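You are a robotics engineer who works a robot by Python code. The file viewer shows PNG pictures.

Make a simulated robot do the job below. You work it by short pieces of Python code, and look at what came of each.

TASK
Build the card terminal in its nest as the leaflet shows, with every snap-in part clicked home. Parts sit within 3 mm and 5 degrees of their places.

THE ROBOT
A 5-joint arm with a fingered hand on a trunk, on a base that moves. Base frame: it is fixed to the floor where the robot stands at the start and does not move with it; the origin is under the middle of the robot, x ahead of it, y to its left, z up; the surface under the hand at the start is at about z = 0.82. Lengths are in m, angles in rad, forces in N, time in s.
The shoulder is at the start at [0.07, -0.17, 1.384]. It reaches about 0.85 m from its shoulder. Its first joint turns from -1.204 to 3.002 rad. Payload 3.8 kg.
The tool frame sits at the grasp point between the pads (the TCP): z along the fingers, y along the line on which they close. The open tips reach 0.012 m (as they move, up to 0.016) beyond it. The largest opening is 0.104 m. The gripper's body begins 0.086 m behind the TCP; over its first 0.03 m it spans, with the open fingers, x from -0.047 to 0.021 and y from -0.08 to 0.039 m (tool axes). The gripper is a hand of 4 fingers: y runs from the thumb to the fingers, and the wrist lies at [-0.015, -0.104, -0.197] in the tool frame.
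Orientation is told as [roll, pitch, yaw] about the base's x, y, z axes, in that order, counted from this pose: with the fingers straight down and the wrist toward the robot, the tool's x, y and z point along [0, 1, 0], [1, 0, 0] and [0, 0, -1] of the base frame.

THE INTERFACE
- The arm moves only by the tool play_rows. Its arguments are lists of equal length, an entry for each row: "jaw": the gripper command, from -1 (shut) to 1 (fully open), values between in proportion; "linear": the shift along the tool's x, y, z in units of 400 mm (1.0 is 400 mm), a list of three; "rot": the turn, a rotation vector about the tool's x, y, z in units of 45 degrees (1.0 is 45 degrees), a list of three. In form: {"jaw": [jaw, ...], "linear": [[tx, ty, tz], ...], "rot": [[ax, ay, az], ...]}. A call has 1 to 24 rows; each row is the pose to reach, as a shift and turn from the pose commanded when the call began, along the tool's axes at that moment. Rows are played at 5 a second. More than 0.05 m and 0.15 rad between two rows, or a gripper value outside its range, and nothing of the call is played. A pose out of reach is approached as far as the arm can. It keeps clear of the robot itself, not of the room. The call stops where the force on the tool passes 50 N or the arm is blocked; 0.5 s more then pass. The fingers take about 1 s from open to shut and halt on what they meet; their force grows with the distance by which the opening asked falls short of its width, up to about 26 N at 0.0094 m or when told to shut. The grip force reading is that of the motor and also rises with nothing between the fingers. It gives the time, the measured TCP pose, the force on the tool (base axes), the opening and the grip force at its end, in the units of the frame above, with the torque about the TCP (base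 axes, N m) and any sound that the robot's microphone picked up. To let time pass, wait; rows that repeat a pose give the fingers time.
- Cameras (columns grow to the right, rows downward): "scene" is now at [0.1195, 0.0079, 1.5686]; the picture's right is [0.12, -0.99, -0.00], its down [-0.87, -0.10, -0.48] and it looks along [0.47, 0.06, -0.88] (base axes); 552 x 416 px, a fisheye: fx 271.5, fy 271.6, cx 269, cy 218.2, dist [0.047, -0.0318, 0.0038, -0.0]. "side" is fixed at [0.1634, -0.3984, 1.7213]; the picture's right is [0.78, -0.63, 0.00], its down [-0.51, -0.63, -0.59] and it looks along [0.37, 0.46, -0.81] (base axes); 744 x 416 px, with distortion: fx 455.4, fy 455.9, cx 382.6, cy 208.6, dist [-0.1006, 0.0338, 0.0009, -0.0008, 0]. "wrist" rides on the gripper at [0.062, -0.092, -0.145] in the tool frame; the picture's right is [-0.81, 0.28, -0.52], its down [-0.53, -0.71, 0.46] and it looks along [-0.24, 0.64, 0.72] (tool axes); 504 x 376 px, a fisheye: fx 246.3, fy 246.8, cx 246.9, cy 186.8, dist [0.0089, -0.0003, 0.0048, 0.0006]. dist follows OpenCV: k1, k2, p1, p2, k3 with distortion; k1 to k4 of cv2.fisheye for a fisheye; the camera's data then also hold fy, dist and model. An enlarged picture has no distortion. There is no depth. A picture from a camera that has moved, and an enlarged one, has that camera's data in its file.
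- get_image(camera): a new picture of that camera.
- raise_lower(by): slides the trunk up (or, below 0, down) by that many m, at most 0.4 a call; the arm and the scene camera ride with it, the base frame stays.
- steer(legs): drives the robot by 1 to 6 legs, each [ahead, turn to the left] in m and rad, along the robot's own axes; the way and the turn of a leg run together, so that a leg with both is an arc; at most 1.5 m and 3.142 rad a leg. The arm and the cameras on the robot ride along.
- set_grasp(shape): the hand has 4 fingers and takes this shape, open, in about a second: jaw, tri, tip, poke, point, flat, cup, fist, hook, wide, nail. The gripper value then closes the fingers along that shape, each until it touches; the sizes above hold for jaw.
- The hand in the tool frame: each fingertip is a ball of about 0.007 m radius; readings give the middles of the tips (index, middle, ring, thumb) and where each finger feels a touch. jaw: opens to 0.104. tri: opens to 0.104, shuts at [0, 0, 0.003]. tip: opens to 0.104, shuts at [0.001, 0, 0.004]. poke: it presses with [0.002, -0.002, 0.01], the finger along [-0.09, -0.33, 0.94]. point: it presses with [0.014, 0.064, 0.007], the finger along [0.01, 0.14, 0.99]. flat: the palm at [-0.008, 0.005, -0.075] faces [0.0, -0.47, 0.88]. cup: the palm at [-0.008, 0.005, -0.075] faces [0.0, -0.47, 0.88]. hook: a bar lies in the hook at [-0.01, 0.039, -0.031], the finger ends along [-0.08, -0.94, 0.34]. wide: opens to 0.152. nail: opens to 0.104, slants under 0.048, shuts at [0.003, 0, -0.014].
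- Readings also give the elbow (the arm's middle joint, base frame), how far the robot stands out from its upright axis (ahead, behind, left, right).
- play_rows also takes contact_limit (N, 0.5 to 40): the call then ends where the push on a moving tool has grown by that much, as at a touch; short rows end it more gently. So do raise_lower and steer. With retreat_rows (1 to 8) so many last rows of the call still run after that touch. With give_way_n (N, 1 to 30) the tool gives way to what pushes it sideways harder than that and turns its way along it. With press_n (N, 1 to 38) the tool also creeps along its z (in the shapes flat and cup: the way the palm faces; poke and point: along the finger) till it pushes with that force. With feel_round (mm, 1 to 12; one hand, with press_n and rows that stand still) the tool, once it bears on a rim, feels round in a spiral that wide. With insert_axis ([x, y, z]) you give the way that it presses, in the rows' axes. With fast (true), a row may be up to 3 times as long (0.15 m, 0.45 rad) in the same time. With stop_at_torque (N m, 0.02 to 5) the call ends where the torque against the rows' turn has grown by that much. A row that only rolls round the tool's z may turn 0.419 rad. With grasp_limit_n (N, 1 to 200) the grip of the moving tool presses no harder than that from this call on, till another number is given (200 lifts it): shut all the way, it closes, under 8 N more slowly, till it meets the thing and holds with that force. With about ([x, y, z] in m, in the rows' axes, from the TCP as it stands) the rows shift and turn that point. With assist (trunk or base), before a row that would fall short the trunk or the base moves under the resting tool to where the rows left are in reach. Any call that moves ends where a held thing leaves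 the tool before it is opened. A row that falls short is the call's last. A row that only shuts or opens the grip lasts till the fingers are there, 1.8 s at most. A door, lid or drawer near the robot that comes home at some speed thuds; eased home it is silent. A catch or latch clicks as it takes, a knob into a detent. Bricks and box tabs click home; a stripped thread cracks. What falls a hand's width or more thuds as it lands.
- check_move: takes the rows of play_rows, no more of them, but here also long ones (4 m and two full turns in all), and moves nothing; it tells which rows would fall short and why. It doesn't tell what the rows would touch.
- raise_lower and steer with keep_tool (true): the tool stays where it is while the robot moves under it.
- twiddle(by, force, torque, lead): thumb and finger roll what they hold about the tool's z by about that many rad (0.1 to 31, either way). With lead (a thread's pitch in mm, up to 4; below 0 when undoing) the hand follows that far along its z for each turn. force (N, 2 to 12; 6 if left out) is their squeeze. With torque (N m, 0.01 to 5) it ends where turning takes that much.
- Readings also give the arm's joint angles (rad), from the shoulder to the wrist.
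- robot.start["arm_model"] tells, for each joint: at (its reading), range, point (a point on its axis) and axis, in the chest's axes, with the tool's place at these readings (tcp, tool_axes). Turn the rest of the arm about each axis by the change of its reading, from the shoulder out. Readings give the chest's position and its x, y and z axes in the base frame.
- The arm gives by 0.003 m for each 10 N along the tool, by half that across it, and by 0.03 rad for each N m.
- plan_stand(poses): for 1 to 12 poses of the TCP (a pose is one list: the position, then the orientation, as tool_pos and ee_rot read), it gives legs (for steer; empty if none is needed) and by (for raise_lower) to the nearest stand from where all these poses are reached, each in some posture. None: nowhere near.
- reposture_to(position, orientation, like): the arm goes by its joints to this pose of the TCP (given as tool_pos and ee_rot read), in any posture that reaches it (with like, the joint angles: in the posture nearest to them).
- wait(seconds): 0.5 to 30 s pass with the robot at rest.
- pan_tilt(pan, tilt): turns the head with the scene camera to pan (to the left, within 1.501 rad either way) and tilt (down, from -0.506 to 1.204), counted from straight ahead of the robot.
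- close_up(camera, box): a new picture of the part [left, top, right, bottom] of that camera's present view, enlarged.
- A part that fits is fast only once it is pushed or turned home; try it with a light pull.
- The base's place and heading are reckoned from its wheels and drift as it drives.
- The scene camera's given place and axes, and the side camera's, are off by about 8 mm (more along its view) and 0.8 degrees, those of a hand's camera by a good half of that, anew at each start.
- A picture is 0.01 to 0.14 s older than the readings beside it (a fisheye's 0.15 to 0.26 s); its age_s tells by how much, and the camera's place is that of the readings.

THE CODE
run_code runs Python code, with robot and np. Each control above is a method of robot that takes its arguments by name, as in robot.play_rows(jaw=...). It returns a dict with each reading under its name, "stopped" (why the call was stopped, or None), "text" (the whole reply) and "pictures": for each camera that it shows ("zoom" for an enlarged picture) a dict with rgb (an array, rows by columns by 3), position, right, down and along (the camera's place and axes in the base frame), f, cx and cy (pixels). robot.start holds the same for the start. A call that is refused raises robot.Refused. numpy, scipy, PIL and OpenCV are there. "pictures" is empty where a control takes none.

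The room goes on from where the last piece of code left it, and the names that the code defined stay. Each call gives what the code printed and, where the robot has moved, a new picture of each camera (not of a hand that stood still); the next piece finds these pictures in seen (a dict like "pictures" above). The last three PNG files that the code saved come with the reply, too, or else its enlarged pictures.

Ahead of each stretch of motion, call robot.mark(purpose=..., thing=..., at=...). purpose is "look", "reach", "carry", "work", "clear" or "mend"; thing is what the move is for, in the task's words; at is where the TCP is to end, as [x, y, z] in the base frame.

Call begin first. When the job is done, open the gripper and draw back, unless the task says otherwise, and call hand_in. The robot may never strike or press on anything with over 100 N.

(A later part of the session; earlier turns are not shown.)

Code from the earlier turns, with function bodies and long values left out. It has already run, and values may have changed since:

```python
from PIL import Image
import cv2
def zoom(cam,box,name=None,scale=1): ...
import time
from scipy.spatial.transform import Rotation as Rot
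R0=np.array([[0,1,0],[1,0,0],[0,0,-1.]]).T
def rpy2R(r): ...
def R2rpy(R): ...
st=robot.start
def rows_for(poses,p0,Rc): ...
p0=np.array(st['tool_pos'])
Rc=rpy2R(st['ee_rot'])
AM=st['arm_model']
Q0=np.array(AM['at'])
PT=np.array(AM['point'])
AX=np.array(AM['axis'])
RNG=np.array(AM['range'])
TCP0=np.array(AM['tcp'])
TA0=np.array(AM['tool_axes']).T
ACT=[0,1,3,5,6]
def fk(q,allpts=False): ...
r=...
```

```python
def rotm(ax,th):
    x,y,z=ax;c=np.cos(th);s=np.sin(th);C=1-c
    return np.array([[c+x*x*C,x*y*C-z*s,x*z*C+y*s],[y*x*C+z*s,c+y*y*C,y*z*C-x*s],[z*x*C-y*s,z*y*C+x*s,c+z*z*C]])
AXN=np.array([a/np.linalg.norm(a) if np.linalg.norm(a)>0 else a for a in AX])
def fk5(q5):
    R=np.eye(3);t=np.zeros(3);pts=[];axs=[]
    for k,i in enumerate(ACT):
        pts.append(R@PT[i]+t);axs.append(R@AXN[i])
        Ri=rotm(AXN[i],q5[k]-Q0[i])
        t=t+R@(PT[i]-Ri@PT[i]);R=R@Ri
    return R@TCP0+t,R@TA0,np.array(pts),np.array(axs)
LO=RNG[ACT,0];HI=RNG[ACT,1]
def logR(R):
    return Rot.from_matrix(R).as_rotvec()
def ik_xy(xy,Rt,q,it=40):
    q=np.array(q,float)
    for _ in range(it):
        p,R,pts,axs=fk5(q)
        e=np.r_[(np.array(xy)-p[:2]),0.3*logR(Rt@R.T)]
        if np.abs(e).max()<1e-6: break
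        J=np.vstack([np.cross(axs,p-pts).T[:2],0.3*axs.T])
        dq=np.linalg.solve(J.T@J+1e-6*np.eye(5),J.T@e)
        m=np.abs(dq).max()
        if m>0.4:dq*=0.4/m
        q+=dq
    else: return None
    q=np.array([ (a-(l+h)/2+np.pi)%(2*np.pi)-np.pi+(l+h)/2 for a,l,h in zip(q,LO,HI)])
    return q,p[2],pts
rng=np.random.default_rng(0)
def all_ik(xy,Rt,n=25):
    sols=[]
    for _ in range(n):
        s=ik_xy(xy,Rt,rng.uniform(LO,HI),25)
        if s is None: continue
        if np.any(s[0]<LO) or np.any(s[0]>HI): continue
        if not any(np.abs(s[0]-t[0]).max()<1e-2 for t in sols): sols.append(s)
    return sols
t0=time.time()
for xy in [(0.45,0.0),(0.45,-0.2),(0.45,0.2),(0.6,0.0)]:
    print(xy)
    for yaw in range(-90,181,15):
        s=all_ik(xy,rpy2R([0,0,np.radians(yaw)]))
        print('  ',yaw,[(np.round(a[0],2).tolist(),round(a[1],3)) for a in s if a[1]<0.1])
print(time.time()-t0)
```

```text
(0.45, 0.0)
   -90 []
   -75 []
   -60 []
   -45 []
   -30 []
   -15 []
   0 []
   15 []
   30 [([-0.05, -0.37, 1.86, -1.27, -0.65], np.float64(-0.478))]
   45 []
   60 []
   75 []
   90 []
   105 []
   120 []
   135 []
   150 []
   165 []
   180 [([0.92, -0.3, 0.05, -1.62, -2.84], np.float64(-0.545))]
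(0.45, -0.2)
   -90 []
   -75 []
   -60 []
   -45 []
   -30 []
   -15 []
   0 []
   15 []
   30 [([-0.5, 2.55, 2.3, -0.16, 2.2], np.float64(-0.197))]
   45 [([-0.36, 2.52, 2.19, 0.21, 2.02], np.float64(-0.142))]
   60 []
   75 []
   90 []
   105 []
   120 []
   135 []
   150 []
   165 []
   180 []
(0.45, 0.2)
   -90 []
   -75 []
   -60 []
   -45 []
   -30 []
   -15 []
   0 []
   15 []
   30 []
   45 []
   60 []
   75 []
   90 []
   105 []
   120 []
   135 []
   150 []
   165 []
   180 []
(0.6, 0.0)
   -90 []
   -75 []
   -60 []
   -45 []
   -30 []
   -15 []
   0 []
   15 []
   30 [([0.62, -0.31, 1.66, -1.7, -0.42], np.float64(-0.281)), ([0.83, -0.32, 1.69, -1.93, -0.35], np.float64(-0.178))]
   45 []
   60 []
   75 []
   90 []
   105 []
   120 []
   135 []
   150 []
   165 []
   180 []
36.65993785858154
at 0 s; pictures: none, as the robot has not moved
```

```python
try:
    import matplotlib; matplotlib.use('Agg'); import matplotlib.pyplot as plt; print('mpl ok')
except Exception as e: print(e)
a_tool=TA0.T@AXN[6]; w_tool=TA0.T@(PT[5]-TCP0)
print(a_tool,w_tool)
def rotv(ax,th):
    th=np.asarray(th);K=np.array([[0,-ax[2],ax[1]],[ax[2],0,-ax[0]],[-ax[1],ax[0],0]])
    return np.eye(3)+np.sin(th)[...,None,None]*K+(1-np.cos(th))[...,None,None]*(K@K)
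def wrap(a,i):
    m=(RNG[i,0]+RNG[i,1])/2; return (a-m+np.pi)%(2*np.pi)-np.pi+m
def family(Rt,n1=400,n4=80):
    a=Rt@a_tool;out=[]
    # curve e(q1,q2).a=0
    q1s=np.linspace(*RNG[0],n1); cur=[]
    for q1 in q1s:
        b=rotm(AXN[0],q1-Q0[0]).T@a
        A=AXN[3]@b;B=np.cross(AXN[1],AXN[3])@b
        for d in (np.arctan2(-A,B),np.arctan2(-A,B)+np.pi):
            q2=wrap(Q0[1]+d,1)
            if RNG[1,0]<=q2<=RNG[1,1]: cur.append((q1,q2))
    for q1,q2 in cur:
        R1=rotm(AXN[0],q1-Q0[0]);t1=PT[0]-R1@PT[0]
        R2=rotm(AXN[1],q2-Q0[1]);t2=t1+R1@(PT[1]-R2@PT[1]);R12=R1@R2
        q4=np.linspace(*RNG[3],n4);R4=rotv(AXN[3],q4-Q0[3])
        W=(R12@(PT[3]+(R4@(PT[5]-PT[3]))).T).T+t2
        b=R12.T@a
        tot=np.arctan2(np.cross(AXN[6],b)@AXN[3],AXN[6]@b)
        q6=wrap(Q0[5]+tot-(q4-Q0[3]),5)
        Rr=(R12@rotm(AXN[3],tot)).T@Rt@TA0.T
        q7=wrap(Q0[6]+logR(Rr)@AXN[6],6)
        if not RNG[6,0]<q7<RNG[6,1]: continue
        P=W-Rt@w_tool; E=R12@PT[3]+t2
        ok=np.abs(q6)<RNG[5,1]
        n=ok.sum()
        out.append(np.c_[P[ok],np.full(n,q1),np.full(n,q2),q4[ok],q6[ok],np.full(n,q7),np.tile(E,(n,1))])
    return np.vstack(out) if out else np.zeros((0,11))
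def plotfam(F,title,S=330):
    im=np.full((S,S,3),255,np.uint8)
    def px(x,y): return int((0.7-y)/1.7*S),int((1.0-x)/1.7*S)
    for g in np.arange(-0.6,1.01,0.2):
        cv2.line(im,px(g,-1),px(g,0.7),(220,220,220));cv2.line(im,px(-.7,g-0.4),px(1,g-0.4),(220,220,220))
    F=F[np.argsort(-F[:,2])]
    cols=cv2.applyColorMap(np.clip((F[:,2]+0.7)/0.9*255,0,255).astype(np.uint8)[:,None],cv2.COLORMAP_JET)[:,0,::-1]
    for f,c in zip(F,cols): cv2.circle(im,px(f[0],f[1]),1,[int(x) for x in c],-1)
    cv2.circle(im,px(0,0),int(0.28/1.7*S),(0,0,0));cv2.circle(im,px(0,0),2,(0,0,0))
    cv2.putText(im,title,(3,14),0,0.5,(0,0,0))
    return im
ims=[];FAM={}
for yaw in range(-90,210,15):
    F=family(rpy2R([0,0,np.radians(yaw)]),300,50)
    F=F[(F[:,2]<0.2)&(F[:,10]-F[:,2]>0.1)];FAM[yaw]=F
    ims.append(plotfam(F,str(yaw)) if len(F) else np.full((330,330,3),255,np.uint8))
Image.fromarray(np.vstack([np.hstack(ims[i*5:i*5+5]) for i in range(4)])).save('a.png')
```

```text
No module named 'matplotlib'
[0.     0.6018 0.7986] [-0.0151 -0.1045 -0.1972]
at 0 s; pictures: a.png
```

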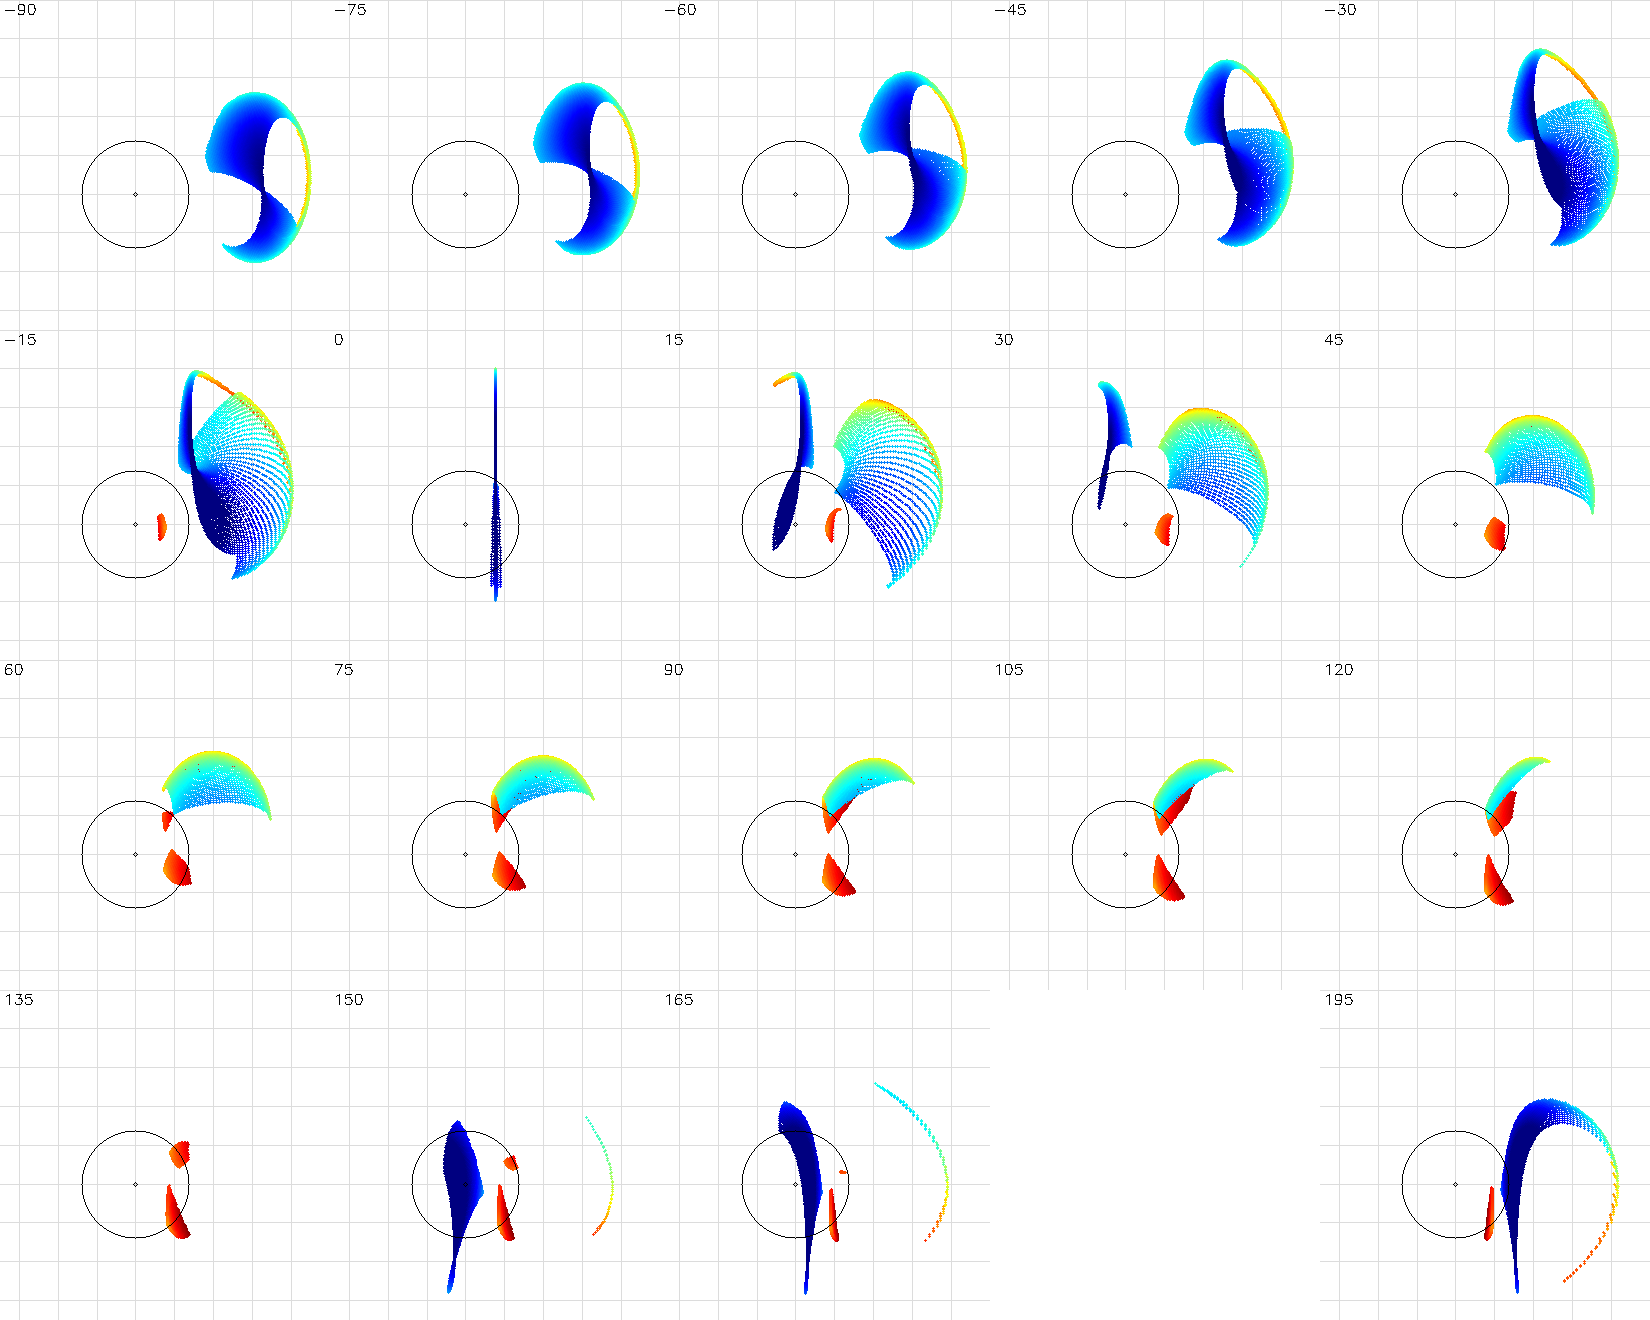

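```python
q5=Q0[ACT].copy()
CH=np.array(st['chest position'])
def man_path(q,xy0,yaw0,xy1,yaw1,n):
    out=[]
    for s in np.linspace(0,1,n+1)[1:]:
        xy=np.array(xy0)*(1-s)+np.array(xy1)*s; Rt=rpy2R([0,0,yaw0*(1-s)+yaw1*s])
        q,z,pts=ik_xy(xy,Rt,q); out.append((np.r_[xy,z],Rt,q))
    return out
def chk(poses):
    lin,rot=rows_for(poses,TCP0,TA0)
    r=robot.check_move(jaw=[1]*len(lin),linear=lin,rot=rot)
    return r['text'].split('\n')[0]
for xy1,y1 in [((0.40,-0.384),0),((0.35,-0.5),0),((0.4,-0.4),1.0),((0.4,-0.4),1.6),((0.1,-0.65),-0.8),((0.55,-0.3),0.4)]:
    P=man_path(q5,TCP0[:2],0,xy1,y1,20)
    print(xy1,y1,P[-1][0],P[-1][2],chk([(a,b) for a,b,c in P]))
for dz in [0.001,0.002,0.003,0.004,0.006,0.01,0.02,-0.001,-0.002,-0.003,-0.004,-0.006,-0.01,-0.02]:
    print(dz,chk([(TCP0+[0,0,dz],TA0)]))
```

```text
(0.4, -0.384) 0 [ 0.4    -0.384  -0.3973] [-0.9251  1.825   2.0416 -0.4706  1.825 ] every row is in reach
(0.35, -0.5) 0 [ 0.35   -0.5    -0.4585] [-0.9251  1.5215  1.6517 -0.0807  1.5215] every row is in reach
(0.4, -0.4) 1.0 [ 0.4    -0.4    -0.3792] [-0.9525  1.9434  1.6354  0.5105  1.113 ] every row is in reach
(0.4, -0.4) 1.6 [ 0.4    -0.4    -0.3534] [-1.0578  2.1659  1.4461  0.9381  0.7413] every row is in reach
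(0.1, -0.65) -0.8 [ 0.1    -0.65   -0.6215] [-0.6472  0.843   0.8043  0.1504  1.4298] every row is in reach
(0.55, -0.3) 0.4 [ 0.55   -0.3    -0.2011] [-0.6545  2.4719  1.8195  0.1388  2.1834] every row is in reach
0.001 every row is in reach
0.002 every row is in reach
0.003 every row is in reach
0.004 every row is in reach
0.006 would fall short: row 1 (row 1: the arm can't take that pose from this posture; short by 0.005 m and 0.0 rad; no clear posture reaches the last pose from here; with assist the robot looks for a place from which the rows are in reach)
0.01 would fall short: row 1 (row 1: the arm can't take that pose from this posture; short by 0.01 m and 0.0 rad; no clear posture reaches the last pose from here; with assist the robot looks for a place from which the rows are in reach)
0.02 would fall short: row 1 (row 1: the arm can't take that pose from this posture; short by 0.019 m and 0.0 rad; no clear posture reaches the last pose from here; it does with the tool turned by [0.262, 0.0, 0.0] rad about the base axes; with assist the robot looks for a place from which the rows are in reach)
-0.001 every row is in reach
-0.002 every row is in reach
-0.003 every row is in reach
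-0.004 every row is in reach
-0.006 would fall short: row 1 (row 1: the arm can't take that pose from this posture; short by 0.005 m and 0.0 rad; no clear posture reaches the last pose from here; it does with the tool turned by [0.192, 0.192, 0.0] rad about the base axes; with assist the robot looks for a place from which the rows are in reach)
-0.01 would fall short: row 1 (row 1: the arm can't take that pose from this posture; short by 0.009 m and 0.0 rad; no clear posture reaches the last pose from here; it does with the tool turned by [-0.367, -0.367, 0.0] rad about the base axes; with assist the robot looks for a place from which the rows are in reach)
-0.02 would fall short: row 1 (row 1: the arm can't take that pose from this posture; short by 0.018 m and 0.0 rad; no clear posture reaches the last pose from here; it does with the tool turned by [-0.367, -0.367, 0.0] rad about the base axes; with assist the robot looks for a place from which the rows are in reach)
at 0 s; pictures: scene, wrist, side
```

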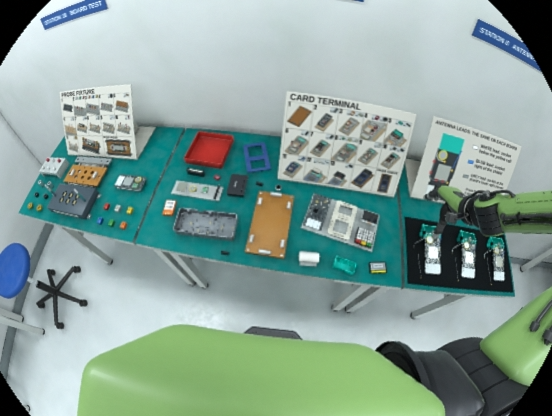

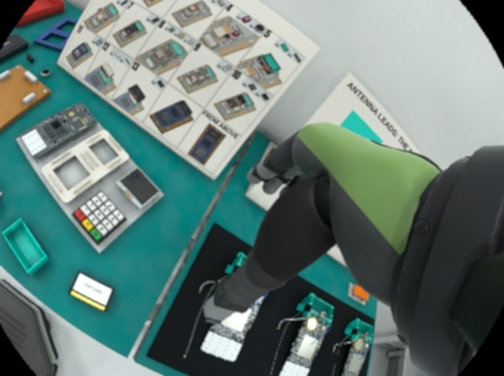

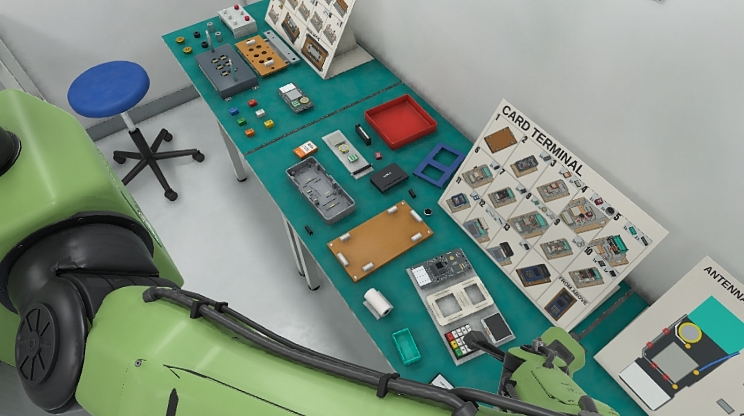

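```python
import pickle
def proj(c,P):
    P=np.asarray(P,float);d=P-c['position']
    x=d@c['right'];y=d@c['down'];z=d@c['along']
    m=c.get('model');fy=c.get('fy',c['f'])
    if m=='fisheye':
        r=np.hypot(x,y);th=np.arctan2(r,z);k=c['dist'];t2=th*th
        td=th*(1+k[0]*t2+k[1]*t2**2+k[2]*t2**3+k[3]*t2**4);s=td/np.maximum(r,1e-12)
        return np.stack([c['cx']+c['f']*x*s,c['cy']+fy*y*s],-1)
    x=x/z;y=y/z
    if m=='radial':
        k1,k2,p1,p2,k3=c['dist'];r2=x*x+y*y;g=1+k1*r2+k2*r2*r2+k3*r2**3
        x,y=x*g+2*p1*x*y+p2*(r2+2*x*x),y*g+p1*(r2+2*y*y)+2*p2*x*y
    return np.stack([c['cx']+c['f']*x,c['cy']+fy*y],-1)
def ray(c,uv):
    uv=np.asarray(uv,float)
    d=c['along']+((uv[...,0:1]-c['cx'])/c['f'])*c['right']+((uv[...,1:2]-c['cy'])/c.get('fy',c['f']))*c['down']
    return d/np.linalg.norm(d,axis=-1,keepdims=True)
def onz(c,uv,z):
    d=ray(c,uv);return c['position']+d*((z-c['position'][2])/d[...,2:3])
def tri(obs):
    A=np.zeros((3,3));b=np.zeros(3)
    for c,uv in obs:
        d=ray(c,uv);M=np.eye(3)-np.outer(d,d);A+=M;b+=M@c['position']
    P=np.linalg.solve(A,b)
    return P,[np.linalg.norm(np.cross(P-c['position'],ray(c,uv))) for c,uv in obs]
def zm(cam,box):
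    return robot.close_up(camera=cam,box=[float(b) for b in box])['pictures']['zoom']
for cam,box in [('scene',[230,175,310,265]),('side',[330,200,454,269]),('wrist',[50,100,134,163])]:
    p=zm(cam,box);print(cam,p['rgb'].shape,{a:b for a,b in p.items() if a!='rgb'})
S0={}
t0=time.time()
S0['scene']=[zm('scene',[x,y,x+80,y+80]) for x in range(20,480,60) for y in range(70,240,55)]
S0['side']=[zm('side',[x,y,x+120,y+67]) for x in range(180,620,90) for y in range(0,351,50) if y+67<=416]+[zm('side',[x,349,x+120,416]) for x in range(270,620,90)]
S0['wrist']=[zm('wrist',[x,y,x+80,y+80]) for x in range(0,300,60) for y in range(0,290,58)]
print(time.time()-t0,[len(v) for v in S0.values()])
def ortho(tiles,x0,x1,y0,y1,z,res):
    xs=np.arange(x1,x0,-res);ys=np.arange(y1,y0,-res)
    P=np.stack(np.broadcast_arrays(xs[:,None],ys[None,:],z),-1).astype(float)
    return sample(tiles,P)
def sample(tiles,P):
    out=np.zeros(P.shape[:2]+(3,),np.uint8);best=np.full(P.shape[:2],1.0)
    for c in tiles:
        h,w=c['rgb'].shape[:2]
        uv=proj(c,P).astype(np.float32)
        s=np.maximum(np.abs(uv[...,0]-(w-1)/2)/(w/2-1),np.abs(uv[...,1]-(h-1)/2)/(h/2-1))
        m=(s<best)&((P-c['position'])@c['along']>0)
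        if not m.any(): continue
        im=cv2.remap(c['rgb'],uv[...,0],uv[...,1],cv2.INTER_CUBIC)
        out[m]=im[m];best[m]=s[m]
    return out
def grid(im,x1,y1,res,step=0.05,col=(255,255,0),lines=False):
    im=im.copy();h,w=im.shape[:2]
    xs=np.arange(np.floor(x1/step+1e-9),(x1-h*res)/step,-1)*step;ys=np.arange(np.floor(y1/step+1e-9),(y1-w*res)/step,-1)*step
    for x in xs:
        v=int(round((x1-x)/res));cv2.putText(im,'%.0f'%(x*1000),(2,v-2),0,0.4,col)
        for y in ys:
            u=int(round((y1-y)/res));cv2.drawMarker(im,(u,v),col,cv2.MARKER_CROSS,5)
    for y in ys: cv2.putText(im,'%.0f'%(y*1000),(int(round((y1-y)/res))+2,12),0,0.4,col)
    return im
def save(im,n): Image.fromarray(im).save(n)
save(grid(ortho(S0['scene'],0.25,0.85,-0.4,0.5,0.82,0.0005),0.85,0.5,0.0005),'a.png')
save(grid(ortho(S0['side'],0.25,0.85,-0.4,0.5,0.82,0.0005),0.85,0.5,0.0005),'b.png')
```

```text
scene (552, 552, 3) {'position': array([0.1195, 0.0079, 1.5686]), 'right': array([ 0.1177, -0.993 , -0.0003]), 'down': array([-0.8726, -0.1033, -0.4774]), 'along': array([ 0.4741,  0.0564, -0.8787]), 'f': 1641.6, 'cx': 269.6, 'cy': 264.6, 'age_s': 0.241}
side (417, 744, 3) {'position': array([ 0.1634, -0.3984,  1.7213]), 'right': array([ 0.7799, -0.6259,  0.    ]), 'down': array([-0.506 , -0.6306, -0.5885]), 'along': array([ 0.3683,  0.4589, -0.8085]), 'f': 2722.6, 'cx': 314.9, 'cy': 53.0, 'age_s': 0.117}
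wrist (504, 504, 3) {'position': array([ 0.3812, -0.3223,  1.1729]), 'right': array([ 0.2756, -0.8104,  0.5171]), 'down': array([-0.7139, -0.5327, -0.4544]), 'along': array([ 0.6437, -0.244 , -0.7253]), 'f': 866.1, 'cx': 931.6, 'cy': 501.8, 'age_s': 0.167}
78.45907521247864 [32, 39, 25]
at 0 s; pictures: a.png, b.png
```

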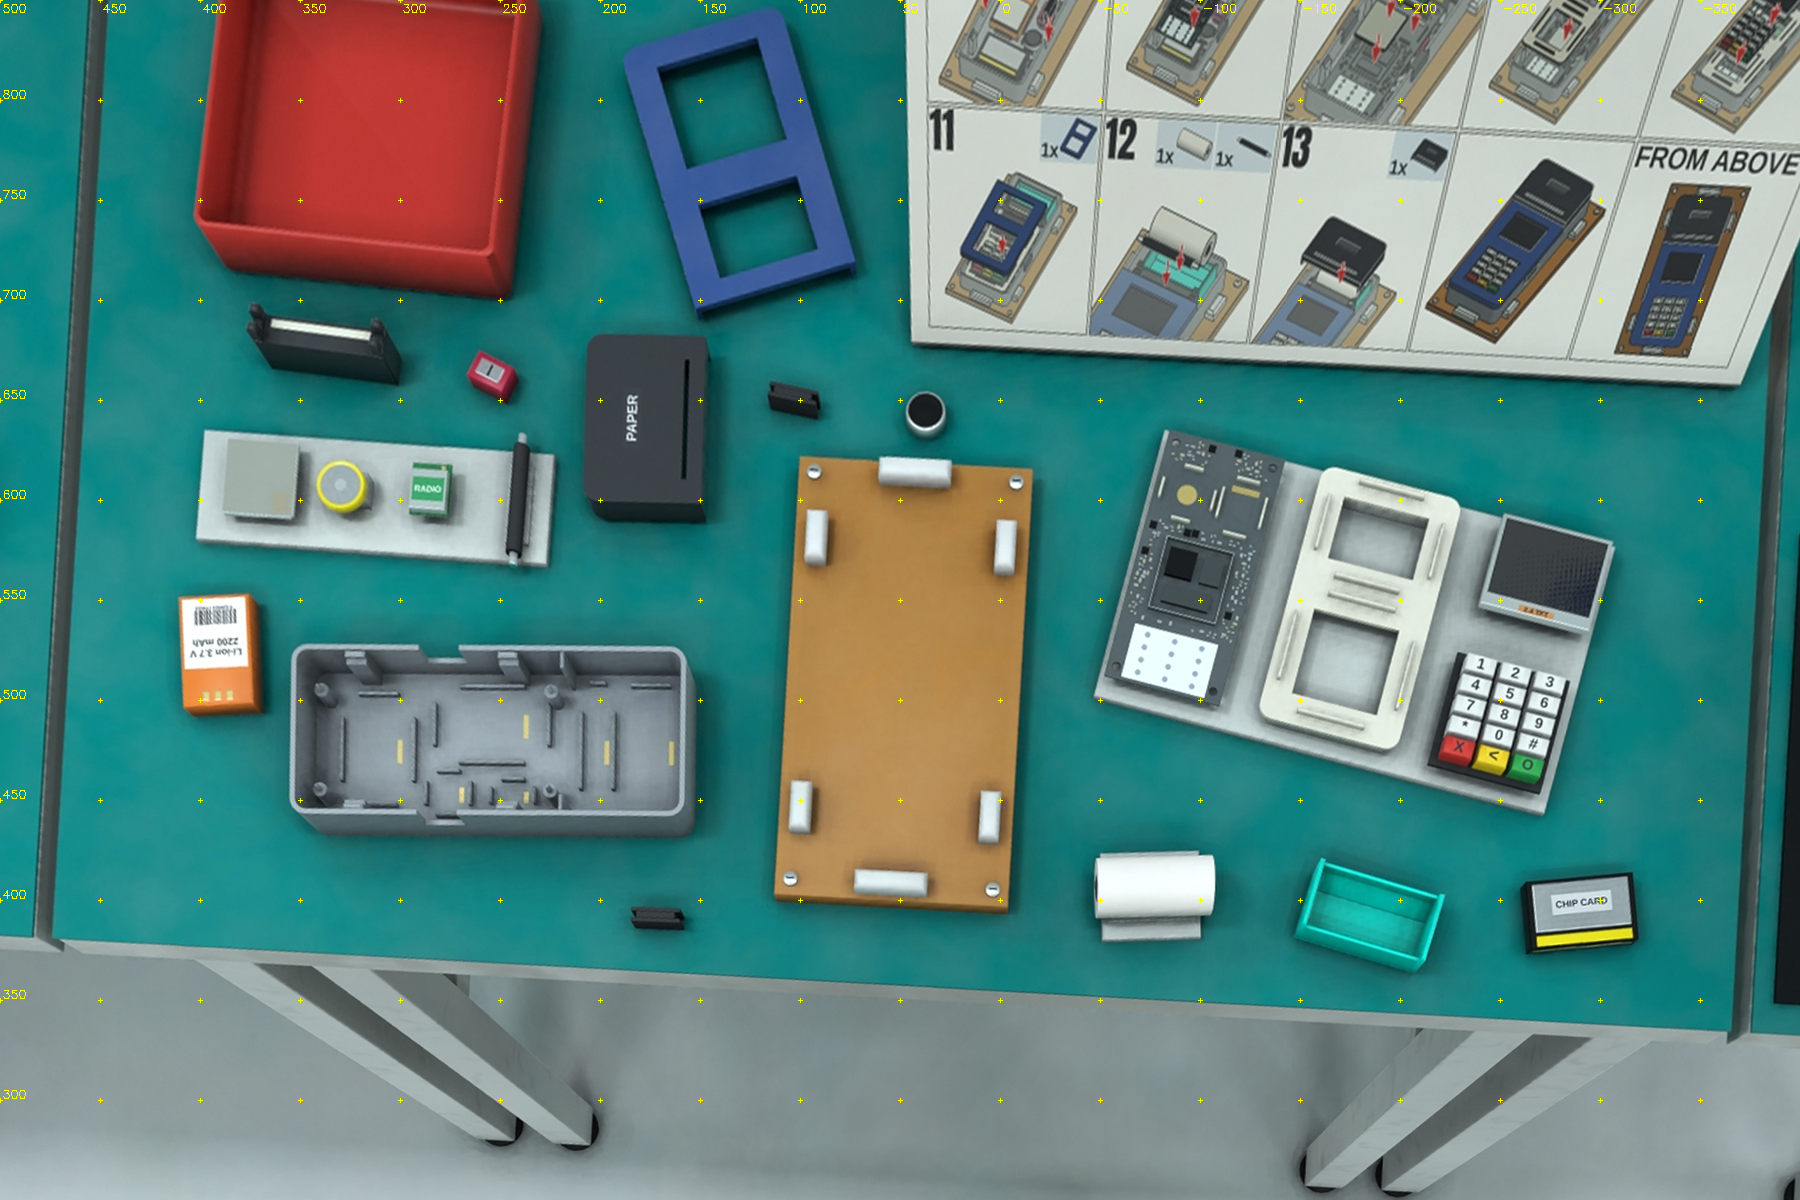

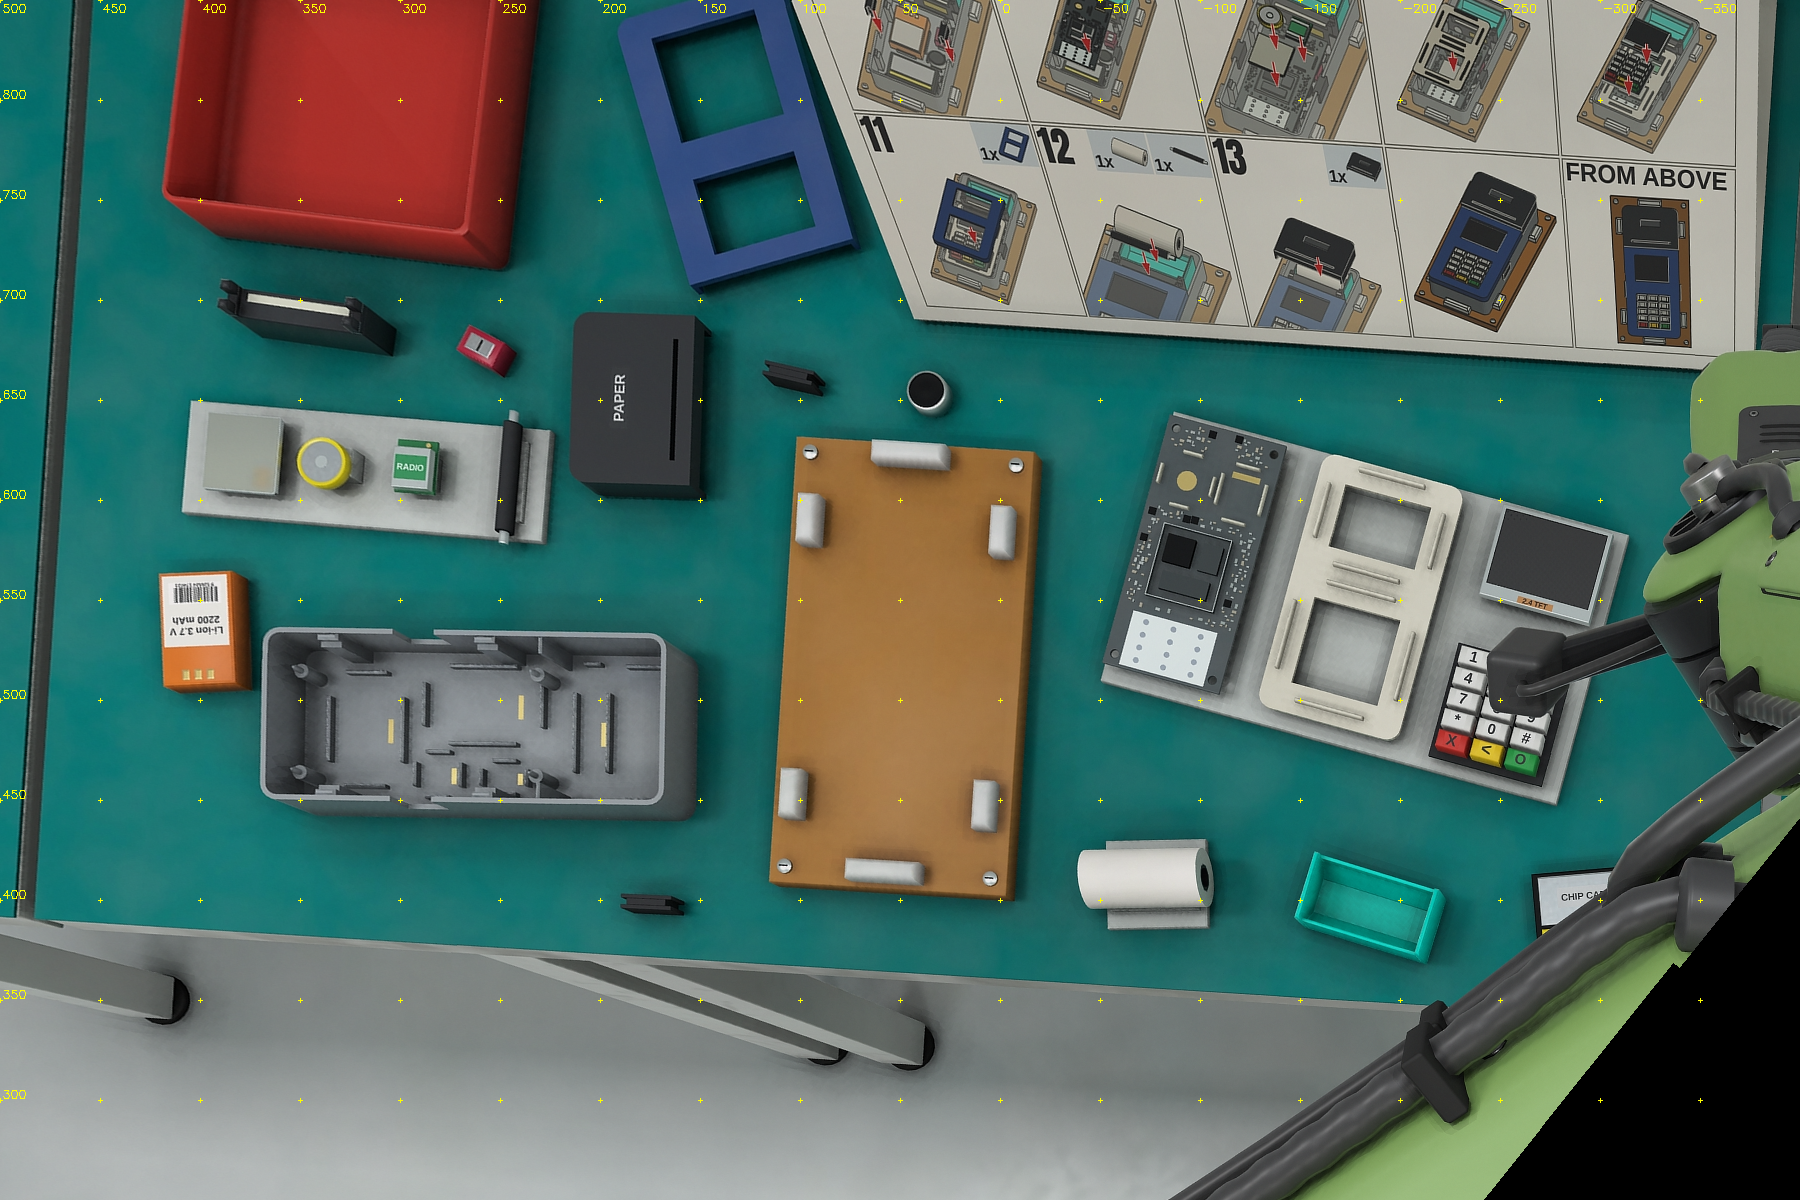

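```python
pickle.dump(S0,open('S0.pkl','wb'))
def camR(c): 
    R=np.stack([c['right'],c['down'],c['along']],1);U,_,Vt=np.linalg.svd(R);return U@Vt
def withpose(tiles,pos,R):
    return [dict(t,position=pos,right=R[:,0],down=R[:,1],along=R[:,2]) for t in tiles]
def o2(name,u,v,z=0.82): return np.array([0.85-v*0.0005,0.5-u*0.0005,z])
def tri_pts(obs):
    A=np.zeros((3,3));b=np.zeros(3);ds=[]
    for c,P in obs:
        d=(P-c)/np.linalg.norm(P-c);M=np.eye(3)-np.outer(d,d);A+=M;b+=M@c;ds.append((c,d))
    X=np.linalg.solve(A,b);return X,[np.linalg.norm(np.cross(X-c,d)) for c,d in ds]
cs=S0['scene'][0]['position'];cd=S0['side'][0]['position']
for a,b in [((912,342),(915,318)),((1741,383),(1750,368)),((1106,108),(1028,122)),((1461,128),(1382,143)),((928,103),(850,108))]:
    print(tri_pts([(cs,o2('',*a)),(cd,o2('',*b))]))
save(grid(ortho(S0['wrist'],0.25,0.85,-0.4,0.5,0.82,0.0005),0.85,0.5,0.0005),'a.png')
```

```text
(array([0.6932, 0.0459, 0.808 ]), [np.float64(0.0043643337019769295), np.float64(0.004364333701977193)])
(array([ 0.6686, -0.3754,  0.8101]), [np.float64(0.002576194366247091), np.float64(0.0025761943662471246)])
(array([ 0.7355, -0.0464,  0.8916]), [np.float64(0.0032753955721817546), np.float64(0.0032753955721819667)])
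(array([ 0.7279, -0.2081,  0.8893]), [np.float64(0.002833909135108058), np.float64(0.0028339091351080284)])
(array([0.7409, 0.0349, 0.8904]), [np.float64(0.004881541311304155), np.float64(0.004881541311304164)])
at 0 s; pictures: a.png
```

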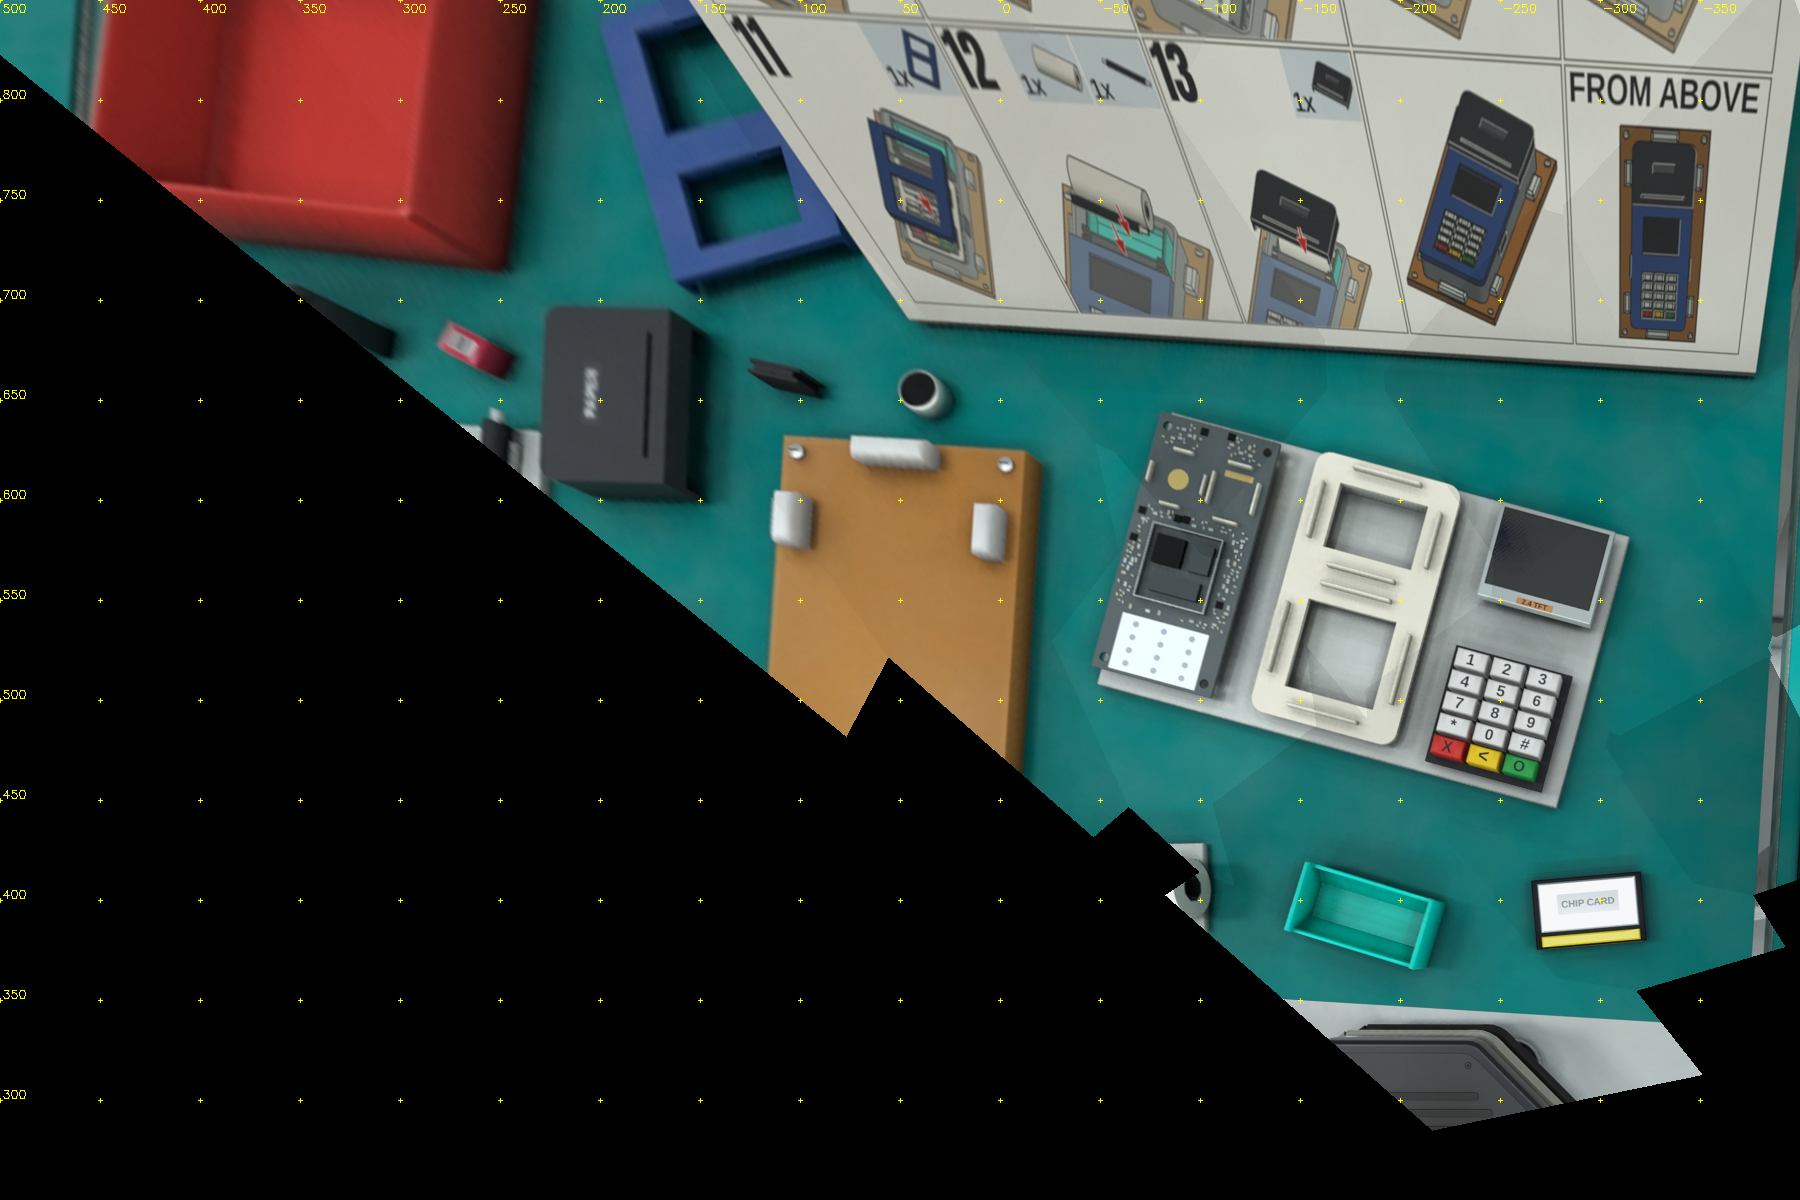

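```python
from scipy.sparse import lil_matrix
MOUNT={c:np.zeros(6) for c in ['scene','side','wrist']}
STAND={0:np.zeros(3)}
def Rz(a): return rotm([0,0,1],a)
def mkview(cam,tiles,stand,rd=None):
    return dict(cam=cam,pos=np.array(tiles[0]['position']),R=camR(tiles[0]),tiles=tiles,stand=stand,rd=rd,d=np.zeros(6),obs={})
def vpose(v,m=None,s=None,d=None):
    m=MOUNT[v['cam']] if m is None else m; d=v['d'] if d is None else d
    R=v['R']@Rot.from_rotvec(m[:3]+d[:3]).as_matrix();p=v['pos']+v['R']@(m[3:]+d[3:])
    if v['cam']!='side':
        s=STAND[v['stand']] if s is None else s
        Z=Rz(s[2]);R=Z@R;p=Z@p+[s[0],s[1],0]
    return p,R
def vt(v): return withpose(v['tiles'],*vpose(v))
def gray(im): return im.astype(np.float32)@np.array([0.4,0.4,0.2],np.float32)
def patch(tiles,P,e1,e2,n,res):
    g=np.arange(-n,n+1)*res
    G=P+g[None,:,None]*e1+g[:,None,None]*e2
    cn=G[[0,0,-1,-1],[0,-1,0,-1]];best=None;bs=1
    for c in tiles:
        if (P-c['position'])@c['along']<=0.01: continue
        h,w=c['rgb'].shape[:2];uv=proj(c,cn)
        s=max(np.abs(uv[:,0]-(w-1)/2).max()/(w/2-1),np.abs(uv[:,1]-(h-1)/2).max()/(h/2-1))
        if s<bs:bs=s;best=c
    if best is None: return None
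    uv=proj(best,G).astype(np.float32)
    sc=np.sqrt(abs(np.cross(uv[n,n+1]-uv[n,n],uv[n+1,n]-uv[n,n])))
    if 'g' not in best: best['g']=gray(best['rgb'])
    g_=best['g']
    if sc>1.5:
        x0,y0=np.maximum(np.floor(uv.reshape(-1,2).min(0)).astype(int)-6,0);x1,y1=np.ceil(uv.reshape(-1,2).max(0)).astype(int)+6
        g_=cv2.GaussianBlur(g_[y0:y1,x0:x1],(0,0),0.4*sc);uv=uv-np.float32([x0,y0])
    return cv2.remap(g_,uv[...,0],uv[...,1],cv2.INTER_CUBIC)
def ncc(big,tpl):
    big=cv2.GaussianBlur(big,(0,0),0.8);tpl=cv2.GaussianBlur(tpl,(0,0),0.8)
    m=cv2.matchTemplate(big,tpl,cv2.TM_CCOEFF_NORMED);j,i=np.unravel_index(m.argmax(),m.shape)
    if not(0<i<m.shape[1]-1 and 0<j<m.shape[0]-1): return None
    a=m[j-1:j+2,i-1:i+2].astype(float)
    g=np.array([a[1,2]-a[1,0],a[2,1]-a[0,1]])/2
    H=np.array([[a[1,2]+a[1,0]-2*a[1,1],(a[2,2]+a[0,0]-a[0,2]-a[2,0])/4],[0,a[2,1]+a[0,1]-2*a[1,1]]]);H[1,0]=H[0,1]
    ev=np.linalg.eigvalsh(H)
    if ev.max()>-0.004: return None
    o=-np.linalg.solve(H,g)
    if np.abs(o).max()>1: return None
    return np.array([i,j])+o-(np.array(m.shape[::-1])-1)/2,m.max()
PN=14;PRES=0.0004
def observe(v,LMs,search=0.003,thr=0.8,ids=None):
    T=vt(v);p,R=vpose(v);ns=int(search/PRES);cnt=0
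    for t in v['tiles']:
        if 'g' not in t: t['g']=gray(t['rgb'])
    T=vt(v)
    for k in (LMs.keys() if ids is None else ids):
        L=LMs[k];v['obs'].pop(k,None)
        d=p-L['P']
        if abs(d@np.cross(L['e1'],L['e2']))<0.3*np.linalg.norm(d): continue
        big=patch(T,L['P'],L['e1'],L['e2'],PN+ns,PRES)
        if big is None: continue
        r=ncc(big,L['tpl'])
        if r is None or r[1]<thr: continue
        X=L['P']+PRES*(r[0][0]*L['e1']+r[0][1]*L['e2']);d=R.T@(X-p)
        v['obs'][k]=d/np.linalg.norm(d);cnt+=1
    return cnt
V=[mkview(c,S0[c],0,st) for c in ['scene','side','wrist']]
# rough first fit from hand-picked points
pts=[((912,342),(915,318),(909,319)),((1741,383),(1750,368),(1756,372)),((1106,108),(1028,122),(926,27)),((1461,128),(1382,143),(1350,45)),
((814,471),(810,452),(796,452)),((1016,482),(1016,465),(1006,464)),((790,878),(784,865),None),((992,889),(990,878),None),((1186,494),(1186,481),(1178,479)),
((1544,813),(1557,803),(1557,806)),((1524,768),(1521,759),(1519,766)),((341,485),(321,461),None),((217,696),(199,675),None),((1096,694),(1101,679),(1098,683)),((1637,940),None,(1646,939))]
LM0={}
for k,row in enumerate(pts):
    ob=[]
    for v,uv in zip(V,row):
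        if uv is None: continue
        X=o2('',*uv);d=v['R'].T@(X-v['pos']);v['obs'][k]=d/np.linalg.norm(d);ob.append((v['pos'],X))
    LM0[k]=dict(P=tri_pts(ob)[0])
PRI={'scene':(0.010,0.006),'side':(0.010,0.006),'wrist':(0.006,0.004)}
def ba(V,LMs,vd=(1e-5,1e-5),iters=8,sig=0.00015,verbose=True,fixLM=False,extra=None):
    cams=['scene','side','wrist'];stands=sorted({v['stand'] for v in V if v['stand']!=0 and v['cam']!='side'})
    ks=[k for k in LMs if sum(k in v['obs'] for v in V)>=2];ki={k:i for i,k in enumerate(ks)}
    nC=18+3*len(stands)+6*len(V);X=np.array([LMs[k]['P'] for k in ks])
    for it in range(iters):
        A=np.zeros((nC,nC));b=np.zeros(nC);B=np.zeros((len(ks),3,nC));C=np.tile(np.eye(3)*1e-2,(len(ks),1,1));bl=np.zeros((len(ks),3));stats=[]
        for iv,v in enumerate(V):
            kk=[k for k in v['obs'] if k in ki]
            if not kk: stats.append((0,0));continue
            ii=np.array([ki[k] for k in kk]);D=np.array([v['obs'][k] for k in kk])
            t1=np.cross(D,[0.1,1,0]);t1/=np.linalg.norm(t1,axis=1)[:,None];t2=np.cross(D,t1);Tn=np.stack([t1,t2],1)
            p,R=vpose(v);dist=np.linalg.norm(X[ii]-p,axis=1);sg=sig*np.maximum(dist,0.35)/0.8
            def f(p,R):
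                Y=(X[ii]-p)@R;return np.einsum('nij,nj->ni',Tn,Y/np.linalg.norm(Y,axis=1)[:,None])*(dist/sg)[:,None]
            r=f(p,R);cols=[];J=[];c0=6*cams.index(v['cam'])
            for j in range(6):
                m=MOUNT[v['cam']].copy();m[j]+=1e-6;J.append((f(*vpose(v,m=m))-r)/1e-6);cols.append(c0+j)
            for j in range(6): J.append(J[j]);cols.append(18+3*len(stands)+6*iv+j)
            if v['cam']!='side' and v['stand']!=0:
                for j in range(3):
                    s=STAND[v['stand']].copy();s[j]+=1e-6;J.append((f(*vpose(v,s=s))-r)/1e-6);cols.append(18+3*stands.index(v['stand'])+j)
            J=np.stack(J,-1);JL=np.einsum('nij,kj->nik',Tn,R)/sg[:,None,None]
            rn=np.linalg.norm(r,axis=1);w=1/(1+(rn/(2.0 if it>1 else 20))**2);sw=np.sqrt(w)
            v['res']=dict(zip(kk,rn*sg));stats.append((len(kk),round(float(np.median(rn*sg))*1000,3)))
            J=J*sw[:,None,None];JL=JL*sw[:,None,None];r=r*sw[:,None]
            A[np.ix_(cols,cols)]+=np.einsum('nij,nik->jk',J,J);b[cols]-=np.einsum('nij,ni->j',J,r)
            B[ii[:,None,None],np.arange(3)[None,:,None],np.array(cols)[None,None,:]]+=np.einsum('nij,nik->njk',JL,J)
            C[ii]+=np.einsum('nij,nik->njk',JL,JL);bl[ii]-=np.einsum('nij,ni->nj',JL,r)
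        x=np.r_[np.concatenate([MOUNT[c] for c in cams]),np.concatenate([STAND[s] for s in stands]+[[]]),np.concatenate([v['d'] for v in V])]
        sp=np.r_[np.concatenate([np.repeat(PRI[c],3) for c in cams]),np.full(3*len(stands),1.0),np.concatenate([np.repeat(vd if v['cam']!='side' else (1e-6,1e-6),3) for v in V])]
        A+=np.diag(1/sp**2);b-=x/sp**2
        Ci=np.linalg.inv(C);CB=np.einsum('nij,njk->nik',Ci,B)
        S=A-B.reshape(-1,nC).T@CB.reshape(-1,nC);bs=b-np.einsum('nik,ni->k',CB,bl)
        dx=np.linalg.solve(S,bs);X=X+np.einsum('nij,nj->ni',Ci,bl)-CB@dx;x=x+dx
        for i,c in enumerate(cams):MOUNT[c]=x[6*i:6*i+6].copy()
        for i,s in enumerate(stands):STAND[s]=x[18+3*i:21+3*i].copy()
        for i,v in enumerate(V):v['d']=x[18+3*len(stands)+6*i:][:6].copy()
    for k,P in zip(ks,X):LMs[k]['P']=P
    if verbose:
        sd=np.sqrt(np.diag(np.linalg.inv(S)));print(stats)
        for i,c in enumerate(cams):print(c,np.round(MOUNT[c]*1000,1),'+-',np.round(sd[6*i:6*i+6]*1000,1))
    return ks
ba(V,LM0,sig=0.0005)
for k in LM0: print(k,LM0[k]['P'])
```

```text
[(15, 0.184), (14, 0.306), (11, 0.085)]
scene [ 5.2  1.6  6.8  3.8 -0.7 -5. ] +- [5.5 5.6 4.6 4.8 4.3 4. ]
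side [-5.1 -0.7  0.2 -0.6 -2.5  3.2] +- [5.  5.  4.8 4.3 4.5 4.6]
wrist [ 1.4  0.5 -1.4 -1.   0.8  0.6] +- [4.9 4.9 4.6 3.3 3.3 3.8]
0 [0.6832 0.038  0.8261]
1 [ 0.6583 -0.3764  0.8263]
2 [ 0.7236 -0.0519  0.9067]
3 [ 0.7152 -0.2114  0.9074]
4 [0.6146 0.0869 0.8313]
5 [ 0.6093 -0.0136  0.8305]
6 [0.4121 0.1002 0.8311]
7 [ 0.4064 -0.0002  0.8294]
8 [ 0.6011 -0.0978  0.8324]
9 [ 0.4467 -0.2786  0.8196]
10 [ 0.4625 -0.2627  0.8362]
11 [0.6048 0.3192 0.8394]
12 [0.5029 0.3827 0.8355]
13 [ 0.5062 -0.053   0.8239]
14 [ 0.3805 -0.3231  0.8241]
at 0 s; pictures: none, as the robot has not moved
```

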